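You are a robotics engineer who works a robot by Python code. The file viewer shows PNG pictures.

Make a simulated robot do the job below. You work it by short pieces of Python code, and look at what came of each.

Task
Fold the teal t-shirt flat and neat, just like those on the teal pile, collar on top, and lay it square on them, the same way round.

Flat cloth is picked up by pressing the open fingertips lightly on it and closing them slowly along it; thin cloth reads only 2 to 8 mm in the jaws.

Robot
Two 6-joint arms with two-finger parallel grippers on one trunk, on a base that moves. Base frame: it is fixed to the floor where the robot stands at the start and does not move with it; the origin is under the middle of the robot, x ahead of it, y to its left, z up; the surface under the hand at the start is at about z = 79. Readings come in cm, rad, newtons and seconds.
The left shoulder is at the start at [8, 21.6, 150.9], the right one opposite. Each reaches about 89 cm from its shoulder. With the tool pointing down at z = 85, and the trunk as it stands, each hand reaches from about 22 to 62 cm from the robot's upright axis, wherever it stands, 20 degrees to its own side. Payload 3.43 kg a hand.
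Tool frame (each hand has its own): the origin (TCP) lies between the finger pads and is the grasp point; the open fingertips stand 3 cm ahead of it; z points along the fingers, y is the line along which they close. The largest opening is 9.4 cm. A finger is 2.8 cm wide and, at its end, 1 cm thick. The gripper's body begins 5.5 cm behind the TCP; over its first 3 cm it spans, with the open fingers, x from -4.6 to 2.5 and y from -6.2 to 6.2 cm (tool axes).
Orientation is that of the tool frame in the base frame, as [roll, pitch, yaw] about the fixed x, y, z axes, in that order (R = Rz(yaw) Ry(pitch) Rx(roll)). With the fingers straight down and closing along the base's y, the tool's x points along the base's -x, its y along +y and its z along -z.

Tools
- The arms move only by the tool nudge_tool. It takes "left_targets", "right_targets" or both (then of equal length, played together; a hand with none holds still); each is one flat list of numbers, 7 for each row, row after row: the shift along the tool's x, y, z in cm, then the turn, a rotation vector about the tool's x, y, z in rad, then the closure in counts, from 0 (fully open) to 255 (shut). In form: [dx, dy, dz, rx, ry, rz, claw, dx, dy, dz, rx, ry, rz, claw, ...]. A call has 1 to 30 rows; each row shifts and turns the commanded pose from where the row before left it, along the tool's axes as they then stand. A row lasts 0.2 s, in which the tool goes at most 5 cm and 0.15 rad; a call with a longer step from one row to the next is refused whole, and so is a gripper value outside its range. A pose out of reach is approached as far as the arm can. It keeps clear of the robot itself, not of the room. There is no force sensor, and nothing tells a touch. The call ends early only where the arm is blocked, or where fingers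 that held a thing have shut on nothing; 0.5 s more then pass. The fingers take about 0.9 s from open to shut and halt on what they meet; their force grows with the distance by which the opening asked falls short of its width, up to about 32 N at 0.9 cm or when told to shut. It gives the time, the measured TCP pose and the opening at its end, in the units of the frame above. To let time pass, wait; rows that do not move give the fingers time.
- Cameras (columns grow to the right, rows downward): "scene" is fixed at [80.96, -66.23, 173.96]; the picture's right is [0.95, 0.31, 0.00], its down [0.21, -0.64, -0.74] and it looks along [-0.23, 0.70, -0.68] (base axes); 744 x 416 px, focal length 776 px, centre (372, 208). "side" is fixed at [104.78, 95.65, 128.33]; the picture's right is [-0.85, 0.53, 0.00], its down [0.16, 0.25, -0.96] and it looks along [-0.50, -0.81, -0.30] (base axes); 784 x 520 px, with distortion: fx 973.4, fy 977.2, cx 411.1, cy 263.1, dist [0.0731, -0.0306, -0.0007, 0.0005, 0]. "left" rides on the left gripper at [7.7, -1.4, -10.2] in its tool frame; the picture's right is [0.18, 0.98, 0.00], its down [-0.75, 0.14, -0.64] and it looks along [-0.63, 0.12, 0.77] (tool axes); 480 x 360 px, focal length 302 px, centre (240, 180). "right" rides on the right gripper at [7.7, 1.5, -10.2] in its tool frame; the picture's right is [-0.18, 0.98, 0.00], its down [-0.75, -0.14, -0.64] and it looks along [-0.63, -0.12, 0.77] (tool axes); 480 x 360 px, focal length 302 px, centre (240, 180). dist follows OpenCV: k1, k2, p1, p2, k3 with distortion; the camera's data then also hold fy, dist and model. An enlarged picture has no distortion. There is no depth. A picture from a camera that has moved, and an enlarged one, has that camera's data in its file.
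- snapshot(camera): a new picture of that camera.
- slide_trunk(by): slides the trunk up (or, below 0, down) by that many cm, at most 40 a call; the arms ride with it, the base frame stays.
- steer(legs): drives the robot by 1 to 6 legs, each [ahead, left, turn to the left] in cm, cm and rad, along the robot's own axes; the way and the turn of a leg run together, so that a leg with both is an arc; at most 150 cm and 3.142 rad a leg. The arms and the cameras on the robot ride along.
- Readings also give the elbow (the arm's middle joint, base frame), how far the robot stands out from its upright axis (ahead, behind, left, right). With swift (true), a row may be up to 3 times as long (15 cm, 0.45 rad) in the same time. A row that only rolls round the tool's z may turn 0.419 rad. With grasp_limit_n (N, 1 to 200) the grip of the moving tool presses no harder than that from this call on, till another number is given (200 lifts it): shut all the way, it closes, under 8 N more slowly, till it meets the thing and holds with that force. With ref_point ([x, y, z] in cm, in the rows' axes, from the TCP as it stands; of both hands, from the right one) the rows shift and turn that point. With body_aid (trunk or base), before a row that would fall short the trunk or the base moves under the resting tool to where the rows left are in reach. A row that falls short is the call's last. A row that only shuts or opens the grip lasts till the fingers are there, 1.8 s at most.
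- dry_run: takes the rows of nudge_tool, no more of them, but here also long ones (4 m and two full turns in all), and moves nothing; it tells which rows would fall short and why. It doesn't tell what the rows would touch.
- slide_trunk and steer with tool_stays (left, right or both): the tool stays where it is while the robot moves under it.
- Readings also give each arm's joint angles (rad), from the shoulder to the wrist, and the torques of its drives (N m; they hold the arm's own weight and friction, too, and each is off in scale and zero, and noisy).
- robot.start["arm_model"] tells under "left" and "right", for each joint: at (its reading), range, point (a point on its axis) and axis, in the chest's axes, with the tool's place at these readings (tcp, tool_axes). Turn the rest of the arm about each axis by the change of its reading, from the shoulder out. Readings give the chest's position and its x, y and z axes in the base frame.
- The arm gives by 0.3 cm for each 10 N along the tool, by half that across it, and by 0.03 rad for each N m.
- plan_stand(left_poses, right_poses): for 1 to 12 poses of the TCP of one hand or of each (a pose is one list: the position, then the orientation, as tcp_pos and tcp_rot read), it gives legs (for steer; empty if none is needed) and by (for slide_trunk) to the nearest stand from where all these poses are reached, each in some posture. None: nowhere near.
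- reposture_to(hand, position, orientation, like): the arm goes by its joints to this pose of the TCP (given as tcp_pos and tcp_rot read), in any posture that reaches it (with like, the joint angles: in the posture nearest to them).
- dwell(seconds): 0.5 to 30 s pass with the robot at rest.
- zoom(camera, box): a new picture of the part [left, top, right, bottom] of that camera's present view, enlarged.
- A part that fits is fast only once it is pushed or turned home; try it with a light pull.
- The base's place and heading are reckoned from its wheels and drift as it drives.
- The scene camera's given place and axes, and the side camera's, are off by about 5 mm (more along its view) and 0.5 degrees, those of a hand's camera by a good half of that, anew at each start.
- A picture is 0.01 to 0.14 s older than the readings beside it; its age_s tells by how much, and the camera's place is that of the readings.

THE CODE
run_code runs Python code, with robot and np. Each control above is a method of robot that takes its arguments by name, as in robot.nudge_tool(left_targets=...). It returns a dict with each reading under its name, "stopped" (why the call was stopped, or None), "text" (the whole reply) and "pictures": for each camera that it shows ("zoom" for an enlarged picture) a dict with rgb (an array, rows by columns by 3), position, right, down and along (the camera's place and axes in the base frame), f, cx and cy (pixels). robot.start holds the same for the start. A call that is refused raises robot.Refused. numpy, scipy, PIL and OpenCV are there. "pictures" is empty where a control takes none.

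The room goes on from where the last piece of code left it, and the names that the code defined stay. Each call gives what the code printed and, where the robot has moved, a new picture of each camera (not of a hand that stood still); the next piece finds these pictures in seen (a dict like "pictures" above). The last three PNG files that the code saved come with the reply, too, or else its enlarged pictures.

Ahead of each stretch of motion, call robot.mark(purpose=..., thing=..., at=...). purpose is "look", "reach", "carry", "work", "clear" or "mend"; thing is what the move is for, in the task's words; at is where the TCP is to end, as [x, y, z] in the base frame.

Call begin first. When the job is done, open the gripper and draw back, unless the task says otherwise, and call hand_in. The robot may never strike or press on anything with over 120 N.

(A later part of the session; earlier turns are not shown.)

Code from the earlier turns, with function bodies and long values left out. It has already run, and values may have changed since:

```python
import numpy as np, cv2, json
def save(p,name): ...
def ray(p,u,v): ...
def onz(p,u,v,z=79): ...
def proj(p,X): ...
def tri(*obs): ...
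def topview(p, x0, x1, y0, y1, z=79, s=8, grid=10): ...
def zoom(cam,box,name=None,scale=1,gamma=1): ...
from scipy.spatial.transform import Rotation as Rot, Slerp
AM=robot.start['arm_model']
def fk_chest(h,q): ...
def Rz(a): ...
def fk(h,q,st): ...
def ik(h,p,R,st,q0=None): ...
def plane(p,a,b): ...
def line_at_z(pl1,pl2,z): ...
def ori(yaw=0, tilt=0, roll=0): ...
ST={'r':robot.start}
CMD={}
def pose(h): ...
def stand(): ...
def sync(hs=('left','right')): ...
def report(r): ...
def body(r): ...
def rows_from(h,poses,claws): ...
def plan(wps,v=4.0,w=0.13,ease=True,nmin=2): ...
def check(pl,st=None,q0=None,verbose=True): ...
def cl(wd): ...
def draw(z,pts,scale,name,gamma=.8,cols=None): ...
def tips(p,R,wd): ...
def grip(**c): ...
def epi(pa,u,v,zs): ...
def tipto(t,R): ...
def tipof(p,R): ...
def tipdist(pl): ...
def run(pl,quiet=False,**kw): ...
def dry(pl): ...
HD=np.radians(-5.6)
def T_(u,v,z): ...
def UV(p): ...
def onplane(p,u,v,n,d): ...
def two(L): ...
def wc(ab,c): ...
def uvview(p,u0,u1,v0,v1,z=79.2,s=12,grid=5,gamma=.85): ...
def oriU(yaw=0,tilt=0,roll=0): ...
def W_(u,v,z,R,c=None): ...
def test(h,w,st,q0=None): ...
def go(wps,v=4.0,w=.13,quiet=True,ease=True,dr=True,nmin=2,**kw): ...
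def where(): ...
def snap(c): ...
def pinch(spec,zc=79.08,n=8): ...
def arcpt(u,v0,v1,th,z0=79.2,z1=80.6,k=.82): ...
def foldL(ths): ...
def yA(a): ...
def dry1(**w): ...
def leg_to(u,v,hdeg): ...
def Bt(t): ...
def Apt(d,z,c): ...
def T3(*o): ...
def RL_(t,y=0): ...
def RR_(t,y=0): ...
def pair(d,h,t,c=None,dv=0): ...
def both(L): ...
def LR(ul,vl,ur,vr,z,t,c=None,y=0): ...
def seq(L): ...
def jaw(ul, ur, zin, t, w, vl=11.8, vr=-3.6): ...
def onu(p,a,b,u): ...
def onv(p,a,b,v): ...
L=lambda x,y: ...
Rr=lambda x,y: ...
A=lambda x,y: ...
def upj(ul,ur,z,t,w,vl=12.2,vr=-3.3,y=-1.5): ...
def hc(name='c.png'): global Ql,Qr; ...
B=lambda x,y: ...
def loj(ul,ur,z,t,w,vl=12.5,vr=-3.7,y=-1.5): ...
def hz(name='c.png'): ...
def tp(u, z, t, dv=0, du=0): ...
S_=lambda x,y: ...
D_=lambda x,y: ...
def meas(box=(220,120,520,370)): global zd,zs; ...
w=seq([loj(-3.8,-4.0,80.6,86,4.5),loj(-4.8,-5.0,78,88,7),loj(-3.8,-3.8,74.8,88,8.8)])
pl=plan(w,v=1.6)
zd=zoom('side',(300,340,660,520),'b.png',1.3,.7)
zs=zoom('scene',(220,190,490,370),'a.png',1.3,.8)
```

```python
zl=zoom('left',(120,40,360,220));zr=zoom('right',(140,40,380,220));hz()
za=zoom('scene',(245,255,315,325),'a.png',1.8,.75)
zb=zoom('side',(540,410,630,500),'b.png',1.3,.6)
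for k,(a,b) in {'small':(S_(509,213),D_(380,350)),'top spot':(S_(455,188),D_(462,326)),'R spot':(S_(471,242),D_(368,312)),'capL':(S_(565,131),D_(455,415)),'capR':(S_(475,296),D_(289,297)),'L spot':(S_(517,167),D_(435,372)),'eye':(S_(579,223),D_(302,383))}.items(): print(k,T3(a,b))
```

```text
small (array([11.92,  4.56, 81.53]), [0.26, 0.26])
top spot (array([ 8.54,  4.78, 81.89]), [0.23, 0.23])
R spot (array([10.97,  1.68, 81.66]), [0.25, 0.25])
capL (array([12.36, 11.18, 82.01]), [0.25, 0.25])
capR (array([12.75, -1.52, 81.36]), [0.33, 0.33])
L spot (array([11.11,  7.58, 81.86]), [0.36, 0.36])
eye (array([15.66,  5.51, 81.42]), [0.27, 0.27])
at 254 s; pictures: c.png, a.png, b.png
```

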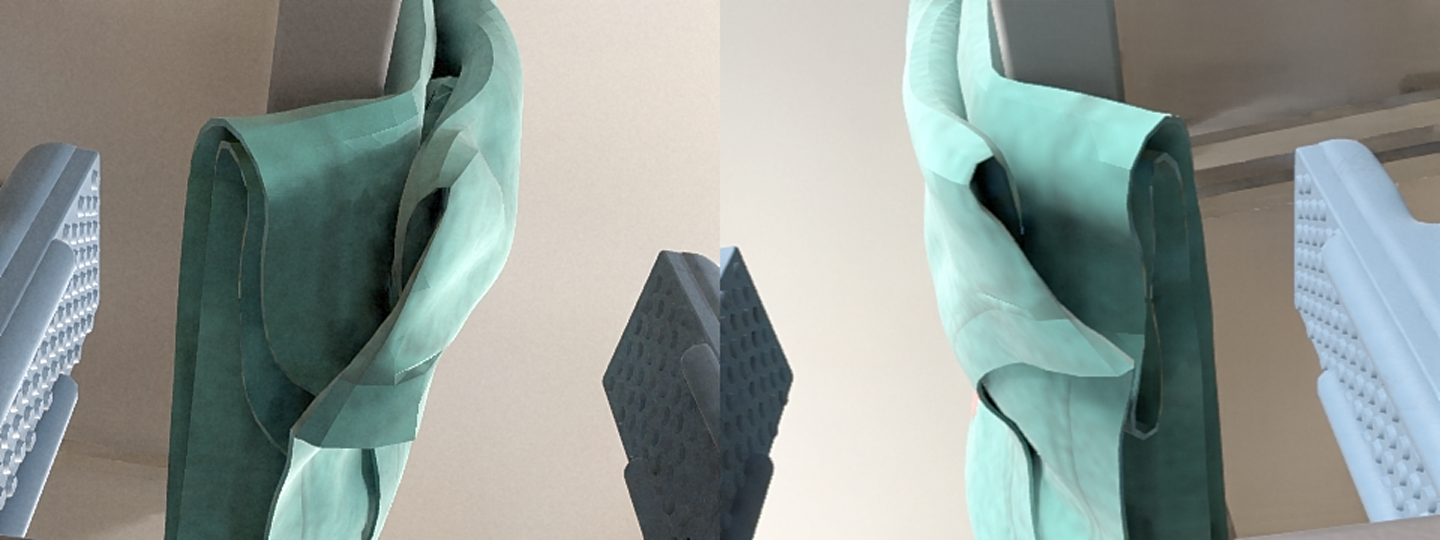

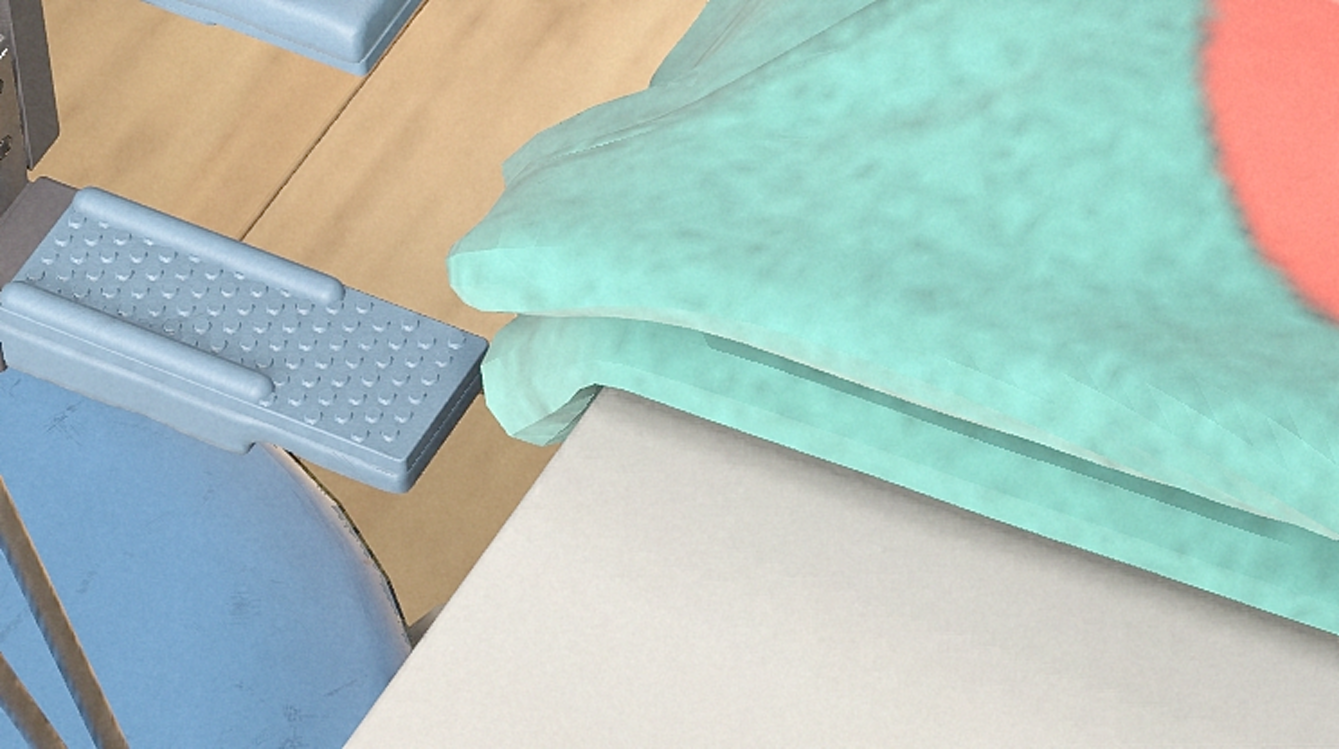

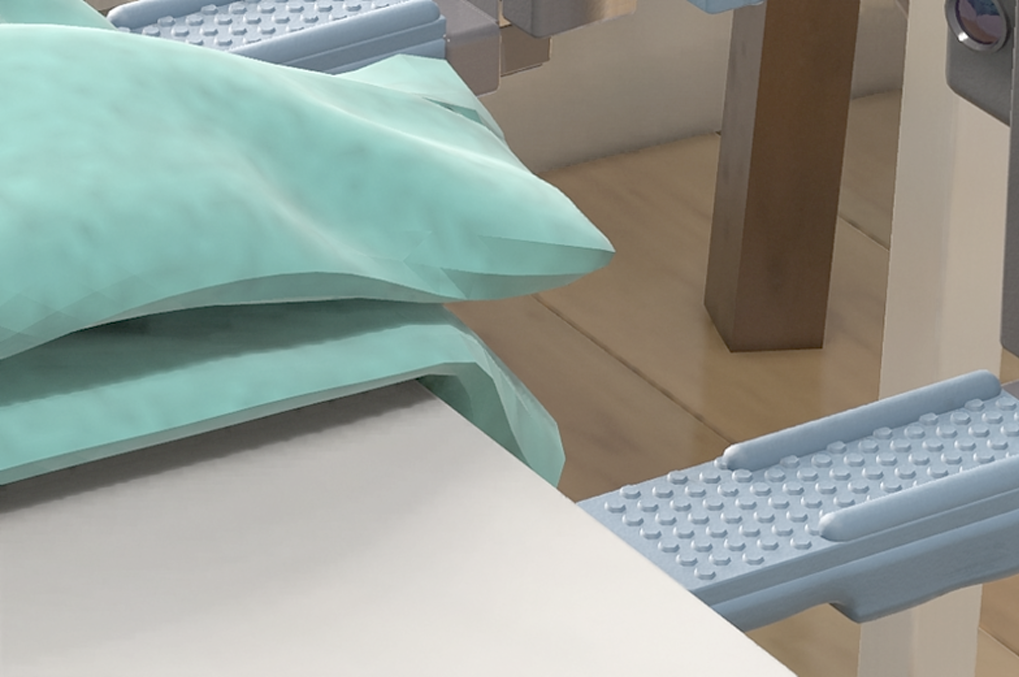

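```python
print('table',onu(*L(385,60),0),onu(*L(272,70),0),onu(*Rr(1005,60),0),onu(*Rr(1120,60),0))
for u in(-.4,-1,-1.6): print(u,'L base',onu(*L(185,250),u),onu(*L(170,480),u),'R base',onu(*Rr(1208,240),u),onu(*Rr(1222,480),u))
print('R hem loop',T3(A(510,435),Rr(1170,115)),T3(A(483,365),Rr(1132,170)))
print('L hem loop',T3(B(560,440),L(240,140)))
print('R shoulder',T3(A(450,265),Rr(975,180)),'L shoulder',T3(B(614,251),L(450,135)))
print('R neck',onv(*Rr(1132,365),-.8),'L neck',onv(*L(292,432),9.5))
print(ST['r']['text'][:1500])
```

```text
table [-0.   14.87 79.08] [ 0.   14.28 77.07] [ 0.   -5.94 78.84] [-0.   -5.52 76.78]
-0.4 L base [-0.4  10.43 75.77] [-0.4   3.75 75.81] R base [-0.4  -1.71 75.45] [-0.4   5.2  75.48]
-1 L base [-1.   10.78 75.86] [-1.    4.35 75.9 ] R base [-1.   -2.06 75.55] [-1.    4.6  75.57]
-1.6 L base [-1.6  11.14 75.95] [-1.6   4.95 75.98] R base [-1.6  -2.41 75.65] [-1.6   4.   75.67]
R hem loop (array([-1.9 , -4.9 , 76.36]), [0.25, 0.25]) (array([-2.57, -4.37, 77.15]), [0.23, 0.23])
L hem loop (array([-2.01, 13.7 , 76.82]), [0.01, 0.01])
R shoulder (array([-2.61, -4.75, 79.8 ]), [0.24, 0.24]) L shoulder (array([-2.07, 14.56, 80.24]), [0.06, 0.06])
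R neck [-2.94 -0.8  77.46] L neck [-4.47  9.5  78.53]
time: 253.5
left_tcp_pos: [34.75, 26.06, 79.31]
left_tcp_rot: [1.606, -0.002, 1.473]
left_width: 8.82
left_joint angles: [-0.812, -0.532, 0.0, 1.881, -1.73, -0.826, 0.269]
left_joint torques: [-0.19, -0.96, 0.08, 8.26, -0.76, -0.43, -0.06]
left_elbow: [-4.1, 51.9, 90.6]
right_tcp_pos: [33.25, 9.86, 79.29]
right_tcp_rot: [-1.609, 0.002, -1.67]
right_width: 8.82
right_joint angles: [-0.993, -0.424, 0.0, 1.822, -1.639, -0.995, 0.183]
right_joint torques: [-0.25, 0.99, 0.49, 7.29, -0.84, -0.3, -0.07]
right_elbow: [-6.4, -12.0, 89.2]
left joints allow a turn about the tool's z of: [3.142, -2.618]
right joints allow a turn about the tool's z of: [2.793, -3.142]
trunk travel left (down, up): [-56.9, 27.1]
robot x, y, heading: [-4.94, 19.45, -0.1]
stands out: [42.0, 41.0, 40.0, 38.0]
chest position: [-4.92, 19.24, 123.73]
chest axes: [[0.995, -0.0996, -0.0001], [0.0996, 0.995, 0.0], [0.0001, 0.0, 1.0]]
at 254 s; pictures: none, as the robot has not moved
```

```python
print(np.array(AM['left']['range']).round(2).tolist())
PA=np.radians(99);pa=np.array([np.cos(PA),np.sin(PA),0]);pb=np.array([np.sin(PA),-np.cos(PA),0])  # pa: fold->collar, pb: to the left hand's side (+x)
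SC=np.array([72.85,-16.95,0.])
def pp(s,z,t,half=8.1,yaw=0,c=None,lat=0):
    out=[]
    for sg,roll in((1,-90),(-1,90)):
        R=ori(-81+yaw,t,roll);tip=SC+s*pa+(sg*half+lat)*pb+np.array([0,0,z]);out.append((tipto(tip,R),R,c))
    return tuple(out)
def gap(Pl,Pr):
    def seg(P): return np.vstack([np.linspace(P[i],P[i+1],12) for i in range(2)]+[np.linspace(P[2],P[2]+.5*(P[3]-P[2]),5)])
    return np.linalg.norm(seg(Pl)[:,None]-seg(Pr)[None],axis=2).min()
def evalst(st,keys):
    q={'left':np.array([-.3,.4,0,1.5,-1,-1.2,-1.]),'right':np.array([-.6,.5,0,1.2,-1.2,-1.5,-.5])};res=[]
    for k in keys:
        P={};e=0
        for h,wp in zip(('left','right'),k):
            q[h],e_=ik(h,wp[0],wp[1],st,q[h]);e=max(e,e_);P[h]=np.vstack([fk(h,q[h],st)[2][[1,3,5]],wp[0]])
        res.append((e,gap(P['left'],P['right']),min(P['left'][1,2],P['right'][1,2]),q['left'].copy(),q['right'].copy()))
    return res
import time;t0=time.time()
keys=[pp(-21,106.5,50),pp(-1.9,85.2,66),pp(3,86.5,66)]
out=[]
for u in(-25,):
  for v in(-12,-6,0,6):
    for hd in(-25,-40,-55):
      for cz in(118,128):
        c=T_(u,v,0);r=evalst((c[0],c[1],np.radians(hd),cz),keys)
        print(u,v,hd,cz,'err',[round(x[0],1) for x in r],'gap',[round(x[1],1) for x in r],'elb',round(min(x[2] for x in r)),'J1',round(min(x[3][0] for x in r),2),round(min(x[4][0] for x in r),2),'q6',round(max(max(abs(x[3][5]),abs(x[4][5])) for x in r),2),'q4',round(min(min(x[3][3],x[4][3]) for x in r),2))
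print(time.time()-t0)
```

```text
[[-1.87, 1.87], [-1.15, 2.16], [0.0, 0.0], [0.03, 2.57], [-2.86, 2.86], [-2.01, 2.01], [-3.0, 3.0]]
-25 -12 -25 118 err [np.float64(0.0), np.float64(0.0), np.float64(0.0)] gap [np.float64(12.7), np.float64(8.3), np.float64(7.8)] elb 86 J1 -0.21 -0.92 q6 2.01 q4 0.97
-25 -12 -25 128 err [np.float64(0.0), np.float64(0.0), np.float64(0.0)] gap [np.float64(12.1), np.float64(7.5), np.float64(6.2)] elb 95 J1 -0.21 -0.92 q6 1.89 q4 0.95
-25 -12 -40 118 err [np.float64(0.0), np.float64(0.0), np.float64(0.0)] gap [np.float64(13.4), np.float64(8.0), np.float64(7.5)] elb 84 J1 0.08 -1.12 q6 1.9 q4 0.97
-25 -12 -40 128 err [np.float64(0.0), np.float64(0.0), np.float64(0.0)] gap [np.float64(12.6), np.float64(6.4), np.float64(5.1)] elb 93 J1 0.08 -1.12 q6 1.78 q4 0.49
-25 -12 -55 118 err [np.float64(0.0), np.float64(0.0), np.float64(0.0)] gap [np.float64(13.8), np.float64(7.2), np.float64(6.9)] elb 83 J1 0.4 -1.3 q6 1.78 q4 0.57
-25 -12 -55 128 err [np.float64(0.0), np.float64(2.0), np.float64(2.0)] gap [np.float64(12.8), np.float64(6.2), np.float64(5.0)] elb 93 J1 0.4 -1.3 q6 1.63 q4 0.22
-25 -6 -25 118 err [np.float64(0.0), np.float64(0.0), np.float64(0.0)] gap [np.float64(12.8), np.float64(9.7), np.float64(9.0)] elb 87 J1 -0.28 -0.82 q6 1.95 q4 0.62
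-25 -6 -25 128 err [np.float64(0.0), np.float64(0.0), np.float64(0.0)] gap [np.float64(12.6), np.float64(9.2), np.float64(8.0)] elb 96 J1 -0.28 -0.82 q6 1.83 q4 0.59
-25 -6 -40 118 err [np.float64(0.0), np.float64(0.0), np.float64(0.0)] gap [np.float64(13.5), np.float64(9.3), np.float64(8.8)] elb 84 J1 -0.0 -1.02 q6 1.84 q4 1.15
-25 -6 -40 128 err [np.float64(0.0), np.float64(0.0), np.float64(0.0)] gap [np.float64(13.0), np.float64(8.3), np.float64(7.0)] elb 94 J1 -0.0 -1.02 q6 1.72 q4 0.8
-25 -6 -55 118 err [np.float64(0.0), np.float64(0.0), np.float64(0.0)] gap [np.float64(13.9), np.float64(8.5), np.float64(8.0)] elb 83 J1 0.31 -1.21 q6 1.7 q4 0.82
-25 -6 -55 128 err [np.float64(0.0), np.float64(0.8), np.float64(0.6)] gap [np.float64(13.1), np.float64(7.5), np.float64(6.0)] elb 93 J1 0.31 -1.21 q6 1.55 q4 0.22
-25 0 -25 118 err [np.float64(1.8), np.float64(0.0), np.float64(0.0)] gap [np.float64(12.9), np.float64(10.7), np.float64(10.2)] elb 86 J1 -0.36 -0.71 q6 1.89 q4 0.22
-25 0 -25 128 err [np.float64(2.0), np.float64(0.0), np.float64(0.0)] gap [np.float64(12.8), np.float64(10.6), np.float64(9.6)] elb 96 J1 -0.36 -0.71 q6 1.76 q4 0.22
-25 0 -40 118 err [np.float64(0.0), np.float64(0.0), np.float64(0.0)] gap [np.float64(13.6), np.float64(10.5), np.float64(10.0)] elb 85 J1 -0.08 -0.92 q6 1.77 q4 0.88
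-25 0 -40 128 err [np.float64(0.0), np.float64(0.0), np.float64(0.0)] gap [np.float64(13.3), np.float64(9.9), np.float64(8.8)] elb 94 J1 -0.08 -0.92 q6 1.65 q4 0.86
-25 0 -55 118 err [np.float64(0.0), np.float64(0.0), np.float64(0.0)] gap [np.float64(14.0), np.float64(9.9), np.float64(9.3)] elb 84 J1 0.22 -1.12 q6 1.64 q4 0.79
-25 0 -55 128 err [np.float64(0.0), np.float64(0.0), np.float64(0.0)] gap [np.float64(13.4), np.float64(8.8), np.float64(7.5)] elb 93 J1 0.22 -1.12 q6 1.49 q4 0.26
-25 6 -25 118 err [np.float64(5.0), np.float64(0.0), np.float64(0.0)] gap [np.float64(13.0), np.float64(11.7), np.float64(11.2)] elb 86 J1 -0.43 -0.6 q6 1.82 q4 0.22
-25 6 -25 128 err [np.float64(5.4), np.float64(0.0), np.float64(0.0)] gap [np.float64(12.7), np.float64(11.9), np.float64(10.9)] elb 95 J1 -0.43 -0.6 q6 1.68 q4 0.22
-25 6 -40 118 err [np.float64(0.2), np.float64(0.0), np.float64(0.0)] gap [np.float64(13.7), np.float64(11.5), np.float64(11.0)] elb 86 J1 -0.15 -0.82 q6 1.69 q4 0.22
-25 6 -40 128 err [np.float64(0.4), np.float64(0.0), np.float64(0.0)] gap [np.float64(13.6), np.float64(11.2), np.float64(10.3)] elb 95 J1 -0.15 -0.82 q6 1.56 q4 0.22
-25 6 -55 118 err [np.float64(0.0), np.float64(0.0), np.float64(0.0)] gap [np.float64(14.1), np.float64(11.0), np.float64(10.5)] elb 84 J1 0.15 -1.02 q6 1.57 q4 0.64
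-25 6 -55 128 err [np.float64(0.0), np.float64(0.0), np.float64(0.0)] gap [np.float64(13.7), np.float64(10.4), np.float64(9.4)] elb 93 J1 0.15 -1.02 q6 1.43 q4 0.5
1.3525629043579102
at 254 s; pictures: none, as the robot has not moved
```

```python
def Rc(yaw,t,psi,roll):
    return Rz(np.radians(yaw))@Rot.from_euler('y',-np.radians(t-90)).as_matrix()@Rz(np.radians(psi))@ori(0,90,roll)
print(np.abs(Rc(10,60,0,90)-ori(10,60,90)).max())
def pp(s,z,t,half=8.0,yaw=0,c=None,lat=0,psi=(0,25),dt=0):
    out=[]
    for sg,roll,ps in((1,-90,psi[0]),(-1,90,psi[1])):
        R=Rc(-81+yaw,t-sg*dt,ps,roll);tip=SC+s*pa+(sg*half+lat)*pb+np.array([0,0,z]);out.append((tipto(tip,R),R,c))
    return tuple(out)
f1=lambda x:round(float(x),1);f2=lambda x:round(float(x),2)
for psi in((0,20),(0,30)):
  keys=[pp(-21,106.5,50,psi=psi),pp(-1.9,85.2,68,psi=psi),pp(3,86.5,68,psi=psi)]
  print(psi)
  for u in(-25,):
   for v in(-6,0,5):
    for hd in(-30,-45):
      for cz in(124,130):
        c=T_(u,v,0);r=evalst((c[0],c[1],np.radians(hd),cz),keys)
        print(u,v,hd,cz,'err',[f1(x[0]) for x in r],'gap',[f1(x[1]) for x in r],'elb',round(min(x[2] for x in r)),'J1',f2(min(x[3][0] for x in r)),f2(min(x[4][0] for x in r)),'q6',f2(max(max(abs(x[3][5]),abs(x[4][5])) for x in r)),'q4',f2(min(min(x[3][3],x[4][3]) for x in r)))
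```

```text
1.1102230246251565e-16
(0, 20)
-25 -6 -30 124 err [0.0, 0.0, 0.0] gap [19.5, 14.2, 12.6] elb 90 J1 -0.2 -0.9 q6 1.69 q4 0.86
-25 -6 -30 130 err [0.0, 0.0, 0.0] gap [19.3, 14.6, 12.5] elb 96 J1 -0.2 -0.9 q6 1.57 q4 0.81
-25 -6 -45 124 err [0.0, 0.0, 0.0] gap [19.8, 12.9, 11.2] elb 89 J1 0.1 -1.09 q6 1.57 q4 1.27
-25 -6 -45 130 err [0.0, 0.0, 0.0] gap [19.4, 12.8, 10.6] elb 95 J1 0.1 -1.09 q6 1.46 q4 1.09
-25 0 -30 124 err [0.1, 0.0, 0.0] gap [20.2, 16.3, 15.0] elb 89 J1 -0.27 -0.78 q6 1.63 q4 0.22
-25 0 -30 130 err [0.5, 0.0, 0.0] gap [20.2, 16.7, 15.0] elb 95 J1 -0.27 -0.78 q6 1.51 q4 0.22
-25 0 -45 124 err [0.0, 0.0, 0.0] gap [20.4, 15.3, 13.7] elb 90 J1 0.02 -0.98 q6 1.51 q4 1.04
-25 0 -45 130 err [0.0, 0.0, 0.0] gap [20.1, 15.3, 13.4] elb 96 J1 0.02 -0.98 q6 1.39 q4 1.0
-25 5 -30 124 err [2.8, 0.0, 0.0] gap [19.4, 17.7, 16.5] elb 89 J1 -0.33 -0.67 q6 1.57 q4 0.22
-25 5 -30 130 err [3.2, 0.0, 0.0] gap [19.3, 18.3, 16.7] elb 95 J1 -0.33 -0.67 q6 1.45 q4 0.22
-25 5 -45 124 err [0.0, 0.0, 0.0] gap [20.6, 16.9, 15.6] elb 90 J1 -0.04 -0.88 q6 1.44 q4 0.76
-25 5 -45 130 err [0.0, 0.0, 0.0] gap [20.6, 17.1, 15.5] elb 96 J1 -0.04 -0.88 q6 1.33 q4 0.7
(0, 30)
-25 -6 -30 124 err [0.0, 0.0, 0.0] gap [22.7, 17.6, 15.7] elb 89 J1 -0.2 -0.89 q6 1.59 q4 0.86
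-25 -6 -30 130 err [0.0, 0.0, 0.0] gap [22.7, 18.0, 15.8] elb 95 J1 -0.2 -0.89 q6 1.45 q4 0.81
-25 -6 -45 124 err [0.0, 0.0, 0.0] gap [22.7, 16.0, 13.9] elb 89 J1 0.1 -1.07 q6 1.49 q4 1.27
-25 -6 -45 130 err [0.0, 0.0, 0.0] gap [22.7, 16.1, 13.6] elb 95 J1 0.1 -1.07 q6 1.39 q4 1.24
-25 0 -30 124 err [0.1, 0.0, 0.0] gap [22.6, 19.9, 18.3] elb 88 J1 -0.27 -0.75 q6 1.54 q4 0.22
-25 0 -30 130 err [0.5, 0.0, 0.0] gap [22.5, 20.4, 18.5] elb 94 J1 -0.27 -0.75 q6 1.4 q4 0.22
-25 0 -45 124 err [0.0, 0.0, 0.0] gap [22.7, 18.7, 16.9] elb 90 J1 0.02 -0.94 q6 1.41 q4 1.04
-25 0 -45 130 err [0.0, 0.0, 0.0] gap [22.7, 18.9, 16.7] elb 96 J1 0.02 -0.94 q6 1.29 q4 1.0
-25 5 -30 124 err [2.8, 0.0, 0.0] gap [21.6, 21.5, 20.2] elb 88 J1 -0.33 -0.63 q6 1.49 q4 0.22
-25 5 -30 130 err [3.2, 0.0, 0.0] gap [21.4, 22.1, 20.4] elb 94 J1 -0.33 -0.63 q6 1.35 q4 0.22
-25 5 -45 124 err [0.0, 0.0, 0.0] gap [22.7, 20.6, 19.1] elb 90 J1 -0.04 -0.83 q6 1.36 q4 0.76
-25 5 -45 130 err [0.0, 0.0, 0.0] gap [22.7, 20.8, 19.0] elb 96 J1 -0.04 -0.83 q6 1.23 q4 0.7
at 254 s; pictures: none, as the robot has not moved
```

```python
HDd=np.degrees(HD)
def sc(u,z,w,t=88,psi=25,vl=12.45,vr=-3.2,dr_=-.5):
    out=[]
    for (uu,vv,ps,roll) in((u,vl,0,-90),(u+dr_,vr,psi,90)):
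        R=Rc(HDd,t,ps,roll);n=R[:,1]*np.sign(R[2,1])
        tip=T_(uu,vv,z)+n*w/2
        out.append((tipto(tip,R),R,cl(w) if w>.31 else 255))
    return tuple(out)
L_=[sc(-1.0,74.8,8.8,psi=20),sc(1.3,74.9,8.6),sc(1.25,75.55,8.0),sc(.25,76.15,7.2),sc(-.5,76.75,6.4),sc(-.75,77.6,5.4),sc(-.75,79.1,4),sc(-.5,80.0,3.2)]
vv=[1.5,1.2,.5,.5,.5,.5,.6,.6]
pl=plan(seq(L_),v=vv,w=.14);check(pl)
go(seq(L_),v=vv,w=.14)
where()
za=zoom('scene',(235,245,325,335),'a.png',1.8,.75)
zb=zoom('side',(520,400,640,520),'b.png',1.3,.6)
zl=zoom('left',(100,20,340,200));zr=zoom('right',(140,20,380,200));hz()
```

```text
left rows 13 worst 0.0 dq 0.05 min elbow z 89.2 qend [-0.68 -0.48  0.    1.93 -1.66 -0.68  0.15]
right rows 13 worst 0.97 dq 0.56 min elbow z 89.4 qend [-0.44 -0.51  0.    1.95 -2.86 -0.1   1.31]
arm gap 16.7
right hand would fall short: row 5 (row 5: joint 4 at its end (1 is at the shoulder); short by 0.9 cm and 0.035 rad; another posture of the arm reaches the last pose; with body_aid the robot looks for a place from which the rows are in reach)
Traceback (most recent call last):
  File "code114", line 12, in <module>
    go(seq(L_),v=vv,w=.14)
    ~~^^^^^^^^^^^^^^^^^^^^
  File "code51", line 8, in go
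    if 'every row is in reach' not in t: print(t[:900]);raise RuntimeError('dry run failed, nothing moved')
                                                        ^^^^^^^^^^^^^^^^^^^^^^^^^^^^^^^^^^^^^^^^^^^^^^^^^^^
RuntimeError: dry run failed, nothing moved
at 254 s; pictures: scene, side
```

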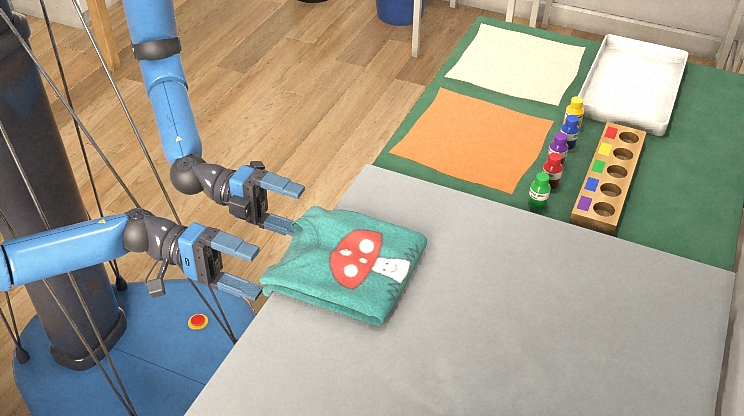

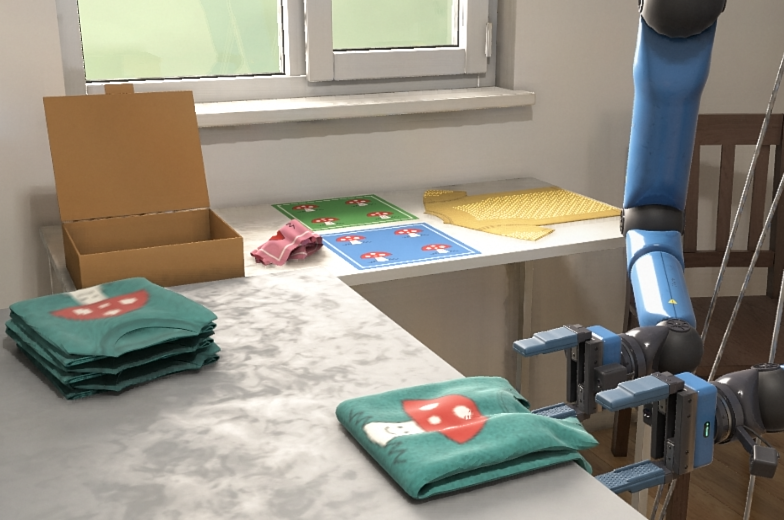

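```python
s0=stand()
for psi in(15,18,20):
  for t in(80,86):
    q=np.array(ST['r']['right_joint angles']);o=[]
    for a in[(1.3,74.9,8.6),(-.75,77.6,5.4),(-.5,80,3.2),(-.5,81.4,.3)]:
        wp=sc(*a,t=t,psi=psi)[1];q,e=ik('right',wp[0],wp[1],s0,q);o.append((f2(q[4]),f2(q[5]),f2(e)))
    print(psi,t,o)
for psi in((0,18),(-8,18),(8,18)):
  keys=[pp(-21,106.5,50,psi=psi),pp(-1.9,85.2,68,psi=psi),pp(2,86.5,68,psi=psi)]
  print(psi)
  for u,v,hd in((-26,3,-40),(-26,5,-45),(-27,7,-50),(-27,8,-45)):
      for cz in(124,):
        c=T_(u,v,0);r=evalst((c[0],c[1],np.radians(hd),cz),keys)
        print(u,v,hd,cz,'leg',f1(np.hypot(u-1.5,v-26.2)),'err',[f1(x[0]) for x in r],'gap',[f1(x[1]) for x in r],'elb',round(min(x[2] for x in r)),'J1',f2(min(x[3][0] for x in r)),f2(min(x[4][0] for x in r)),'q6',f2(max(max(abs(x[3][5]),abs(x[4][5])) for x in r)),'q4',f2(min(min(x[3][3],x[4][3]) for x in r)))
```

```text
15 80 [(-1.25, -0.3, 0.0), (-1.27, -0.37, 0.0), (-1.17, -0.38, 0.0), (-1.19, -0.39, 0.0)]
15 86 [(-1.82, -0.32, 0.0), (-1.74, -0.38, 0.0), (-1.64, -0.37, 0.0), (-1.64, -0.38, 0.0)]
18 80 [(-1.11, -0.19, 0.0), (-1.18, -0.25, 0.0), (-1.04, -0.27, 0.0), (-1.07, -0.28, 0.0)]
18 86 [(-1.99, -0.22, 0.0), (-1.85, -0.27, 0.0), (-1.71, -0.26, 0.0), (-1.72, -0.26, 0.0)]
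20 80 [(-0.88, -0.13, 0.0), (-1.04, -0.18, 0.0), (-0.87, -0.2, 0.0), (-0.9, -0.2, 0.0)]
20 86 [(-2.23, -0.15, 0.0), (-1.99, -0.19, 0.0), (-1.8, -0.18, 0.0), (-1.81, -0.18, 0.0)]
(0, 18)
-26 3 -40 124 leg 36.0 err [0.0, 0.0, 0.0] gap [19.7, 15.8, 14.8] elb 91 J1 -0.11 -0.83 q6 1.51 q4 0.58
-26 5 -45 124 leg 34.7 err [0.0, 0.0, 0.0] gap [19.9, 16.1, 15.1] elb 91 J1 -0.03 -0.86 q6 1.44 q4 0.67
-27 7 -50 124 leg 34.4 err [0.0, 0.0, 0.0] gap [19.9, 16.1, 15.1] elb 91 J1 0.05 -0.88 q6 1.32 q4 0.64
-27 8 -45 124 leg 33.8 err [0.8, 0.0, 0.0] gap [19.8, 16.8, 15.9] elb 92 J1 -0.06 -0.8 q6 1.37 q4 0.22
(-8, 18)
-26 3 -40 124 leg 36.0 err [0.7, 0.0, 0.0] gap [21.5, 17.0, 15.8] elb 91 J1 -0.07 -0.83 q6 1.51 q4 0.22
-26 5 -45 124 leg 34.7 err [0.2, 0.0, 0.0] gap [21.8, 17.3, 16.1] elb 92 J1 0.0 -0.86 q6 1.44 q4 0.22
-27 7 -50 124 leg 34.4 err [0.4, 0.0, 0.0] gap [21.8, 17.3, 16.2] elb 92 J1 0.09 -0.88 q6 1.32 q4 0.22
-27 8 -45 124 leg 33.8 err [2.3, 0.0, 0.0] gap [20.9, 18.2, 17.0] elb 92 J1 -0.03 -0.8 q6 1.37 q4 0.22
(8, 18)
-26 3 -40 124 leg 36.0 err [0.0, 0.0, 0.0] gap [17.4, 14.2, 13.4] elb 90 J1 -0.15 -0.83 q6 1.51 q4 0.79
-26 5 -45 124 leg 34.7 err [0.0, 0.0, 0.0] gap [17.6, 14.5, 13.7] elb 90 J1 -0.08 -0.86 q6 1.44 q4 0.85
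-27 7 -50 124 leg 34.4 err [0.0, 0.0, 0.0] gap [17.6, 14.5, 13.7] elb 90 J1 0.01 -0.88 q6 1.32 q4 0.83
-27 8 -45 124 leg 33.8 err [0.0, 0.0, 0.0] gap [17.6, 15.1, 14.3] elb 91 J1 -0.1 -0.8 q6 1.37 q4 0.46
at 254 s; pictures: none, as the robot has not moved
```

```python
def sc2(u,z,w,psi=19,t=84): return sc(u,z,w,t=t,psi=psi,vr=-3.35,dr_=-.4)
L_=[sc2(-1.0,74.7,8.8,psi=14,t=85),sc2(1.3,74.8,8.8),sc2(1.25,75.4,8.2),sc2(.25,76.05,7.4),sc2(-.5,76.7,6.6),sc2(-.75,77.6,5.6),sc2(-.75,79.1,4.2),sc2(-.5,80.0,3.4)]
vv=[1.5,1.2,.5,.5,.5,.5,.6,.6]
pl=plan(seq(L_),v=vv,w=.12);check(pl)
go(seq(L_),v=vv,w=.12)
where()
za=zoom('scene',(235,245,325,335),'a.png',1.8,.75)
zb=zoom('side',(520,400,640,520),'b.png',1.3,.6)
zl=zoom('left',(100,20,340,200));zr=zoom('right',(140,20,380,200));hz()
```

```text
left rows 13 worst 0.0 dq 0.07 min elbow z 89.3 qend [-0.67 -0.49  0.    1.99 -1.49 -0.67 -0.02]
right rows 13 worst 0.0 dq 0.28 min elbow z 89.4 qend [-0.53 -0.5   0.    1.99 -1.46 -0.2  -0.06]
arm gap 16.6
left tip [-0.41 12.41 81.68] w 3.43 err [-0.09 -0.02 -0.  ] tau [0.03, 0.79, 0.05, 8.25]
right tip [-0.75 -3.36 81.69] w 3.43 err [-0.03  0.    0.01] tau [0.53, 1.35, 0.46, 7.56]
at 257 s; pictures: scene, right, left, side, a.png, b.png, c.png
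```

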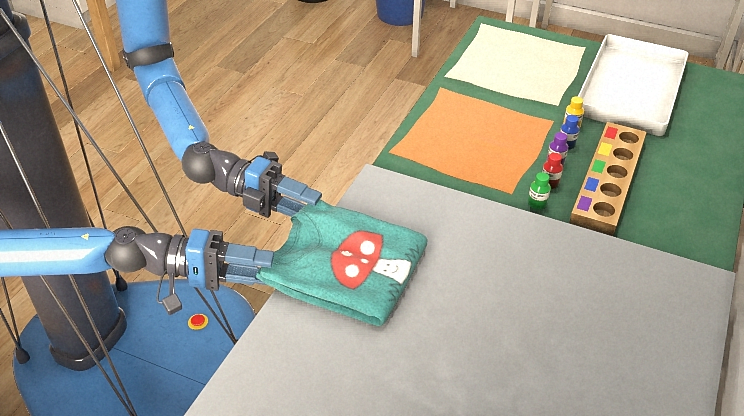

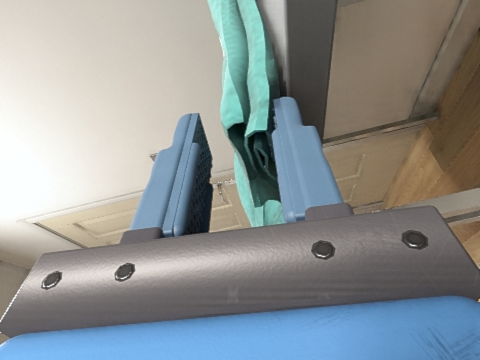

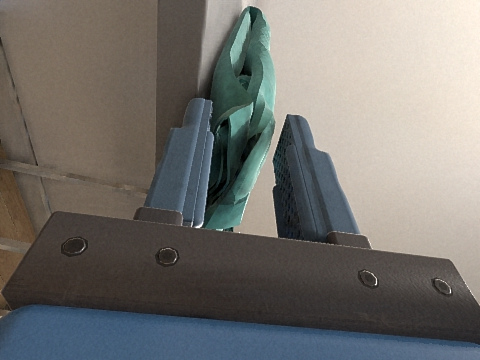

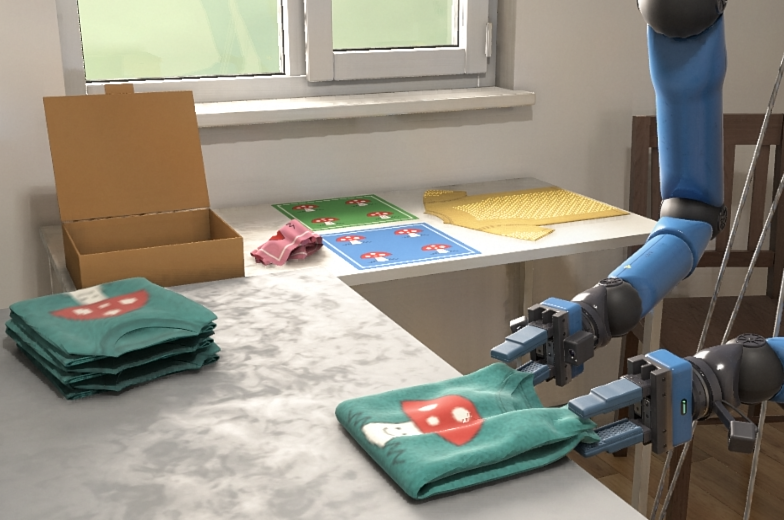

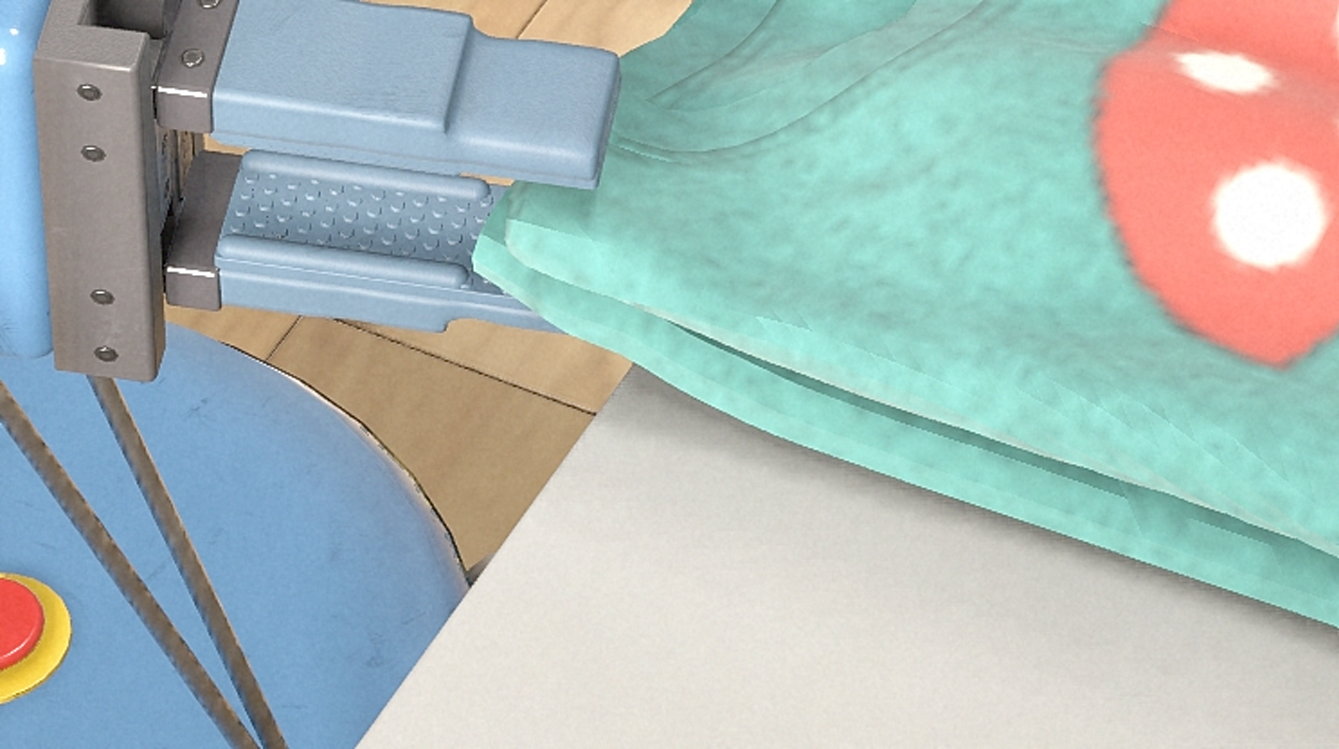

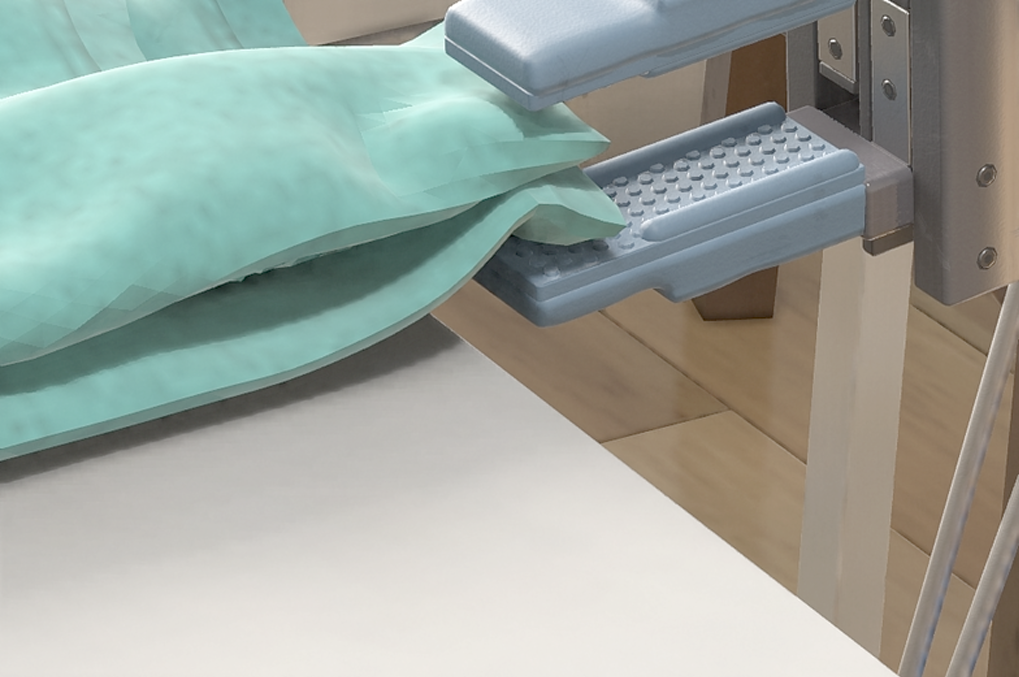

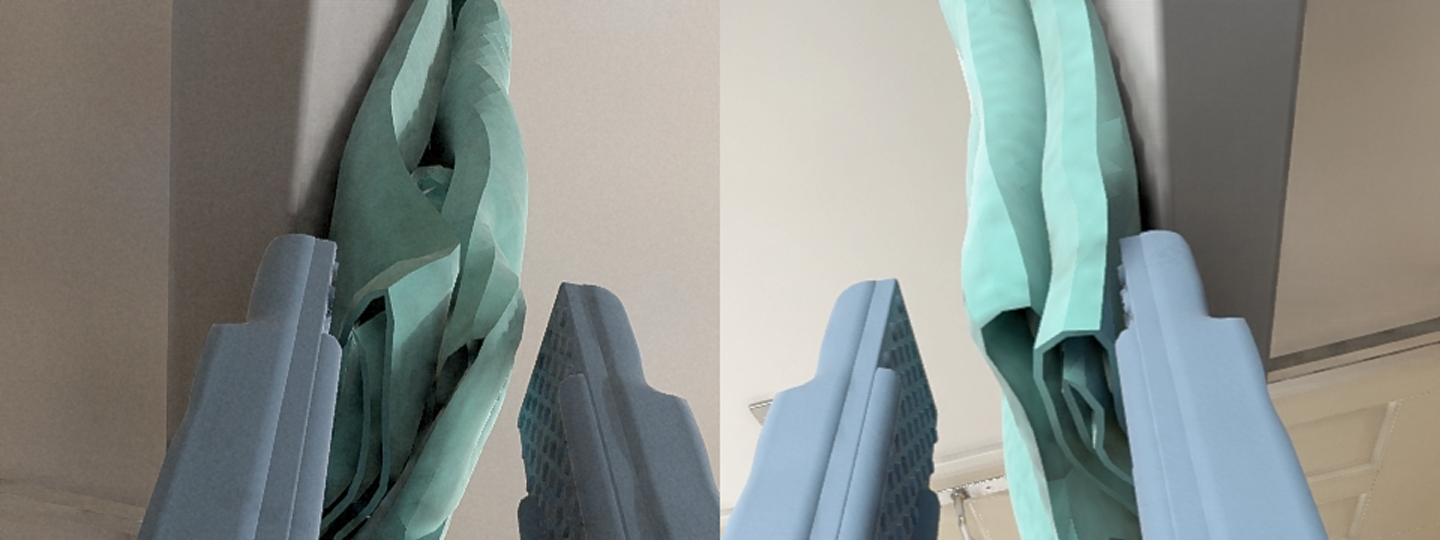

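```python
run(grip(left=255,right=255))
tl=tipof(*CMD['left']);tr=tipof(*CMD['right']);M0=(tl+tr)/2;Y0=HDd+1.0
def Fr(yaw,t): return Rz(np.radians(yaw))@Rot.from_euler('y',-np.radians(t-90)).as_matrix()
F0=Fr(Y0,84)
REL={h:(F0.T@(tipof(*CMD[h])-M0),F0.T@CMD[h][1]) for h in('left','right')}
print(UV(M0),{h:REL[h][0].round(2) for h in REL})
def hp(M,yaw,t,c=None,tw=(0,0),spread=0):
    F=Fr(yaw,t);out=[]
    for h,a,sg in zip(('left','right'),tw,(1,-1)):
        R=F@Rz(np.radians(a))@REL[h][1];out.append((tipto(np.array(M)+F@(REL[h][0]+np.array([0,sg*spread,0])),R),R,c))
    return tuple(out)
def hu(u,z,t): return hp(T_(u,4.55+(u+.5)*np.tan(np.radians(1)),z),Y0,t)
def hs(s,z,t,lat=0,yaw=-81,**k): return hp(SC+s*pa+lat*pb+np.array([0,0,z]),yaw,t,**k)
keys=[hs(-21,107,52),hs(-10,97,60),hs(-1.9,85.2,70),hs(2,86.5,70)]
for u,v,hd in((-25.5,2,-42),(-25,1,-42),(-25.5,2.4,-45)):
    c=T_(u,v,0);r=evalst((c[0],c[1],np.radians(hd),123.7),keys)
    print(u,v,hd,'leg',f1(np.hypot(u-1.5,v-26.2)),'err',[f1(x[0]) for x in r],'gap',[f1(x[1]) for x in r],'elb',round(min(x[2] for x in r)),'J1',f2(min(x[3][0] for x in r)),f2(min(x[4][0] for x in r)),'q6',f2(max(max(abs(x[3][5]),abs(x[4][5])) for x in r)),'q4',f2(min(min(x[3][3],x[4][3]) for x in r)))
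robot.mark(purpose='carry',thing='folded teal t-shirt',at=[float(x) for x in hs(-1.9,85.2,70)[0][0]])
w=seq([hu(.8,85.5,74),hu(4.5,91.5,63),hu(10.5,98,54),hu(16,103.5,48),hu(18,110,46)])
pl=plan(w,v=[1.6,2.2,2.6,2.6,2.6],w=.12);check(pl)
go(w,v=[1.6,2.2,2.6,2.6,2.6],w=.12)
where()
zd=zoom('side',(240,130,620,520),'b.png',1.3,.7)
zs=zoom('scene',(250,50,520,330),'a.png',1.5,.8)
hc()
```

```text
t 257.9 stopped None base [-4.94, 19.45, -0.1] chest z 123.73
  left [38.04, 25.59, 81.97] [1.677, 0.0, 1.471] w 0.66 err [-0.08 -0.02 -0.03] q [-0.674, -0.492, 0.0, 1.993, -1.485, -0.67, -0.024] tau [0.24, 0.65, 0.11, 8.32, -0.75, -0.02, -0.05]
  right [36.24, 8.94, 81.99] [-1.674, 0.035, -1.34] w 0.59 err [-0.01  0.    0.  ] q [-0.536, -0.504, 0.0, 1.998, -1.431, -0.204, -0.087] tau [0.26, 0.98, 0.55, 7.92, -0.24, 0.1, -0.02]
[-0.52  4.55 81.69] {'left': array([0.34, 7.9 , 0.04]), 'right': array([-0.34, -7.9 , -0.04])}
-25.5 2 -42 leg 36.3 err [0.0, 0.0, 0.0, 0.0] gap [19.6, 18.0, 15.0, 14.0] elb 90 J1 -0.06 -0.89 q6 1.51 q4 0.8
-25 1 -42 leg 36.6 err [0.0, 0.0, 0.0, 0.0] gap [19.6, 18.0, 14.7, 13.7] elb 90 J1 -0.05 -0.92 q6 1.53 q4 0.9
-25.5 2.4 -45 leg 36.0 err [0.0, 0.0, 0.0, 0.0] gap [19.7, 18.1, 14.9, 13.8] elb 90 J1 -0.0 -0.92 q6 1.48 q4 0.89
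left rows 17 worst 0.0 dq 0.21 min elbow z 87.3 qend [-0.26  0.67  0.    2.11 -0.2  -1.99 -1.46]
right rows 17 worst 0.0 dq 0.5 min elbow z 87.3 qend [-0.23  0.67  0.    2.09  0.17 -1.92 -1.36]
arm gap 18.8
left tip [ 18.06  12.79 109.81] w 0.66 err [-0.06  0.02  0.02] tau [0.48, 17.53, 0.12, 4.8]
right tip [ 17.93  -2.99 110.18] w 0.59 err [ 0.06  0.02 -0.03] tau [0.52, 16.18, 0.81, 4.44]
at 263 s; pictures: scene, right, left, side, b.png, a.png, c.png
```

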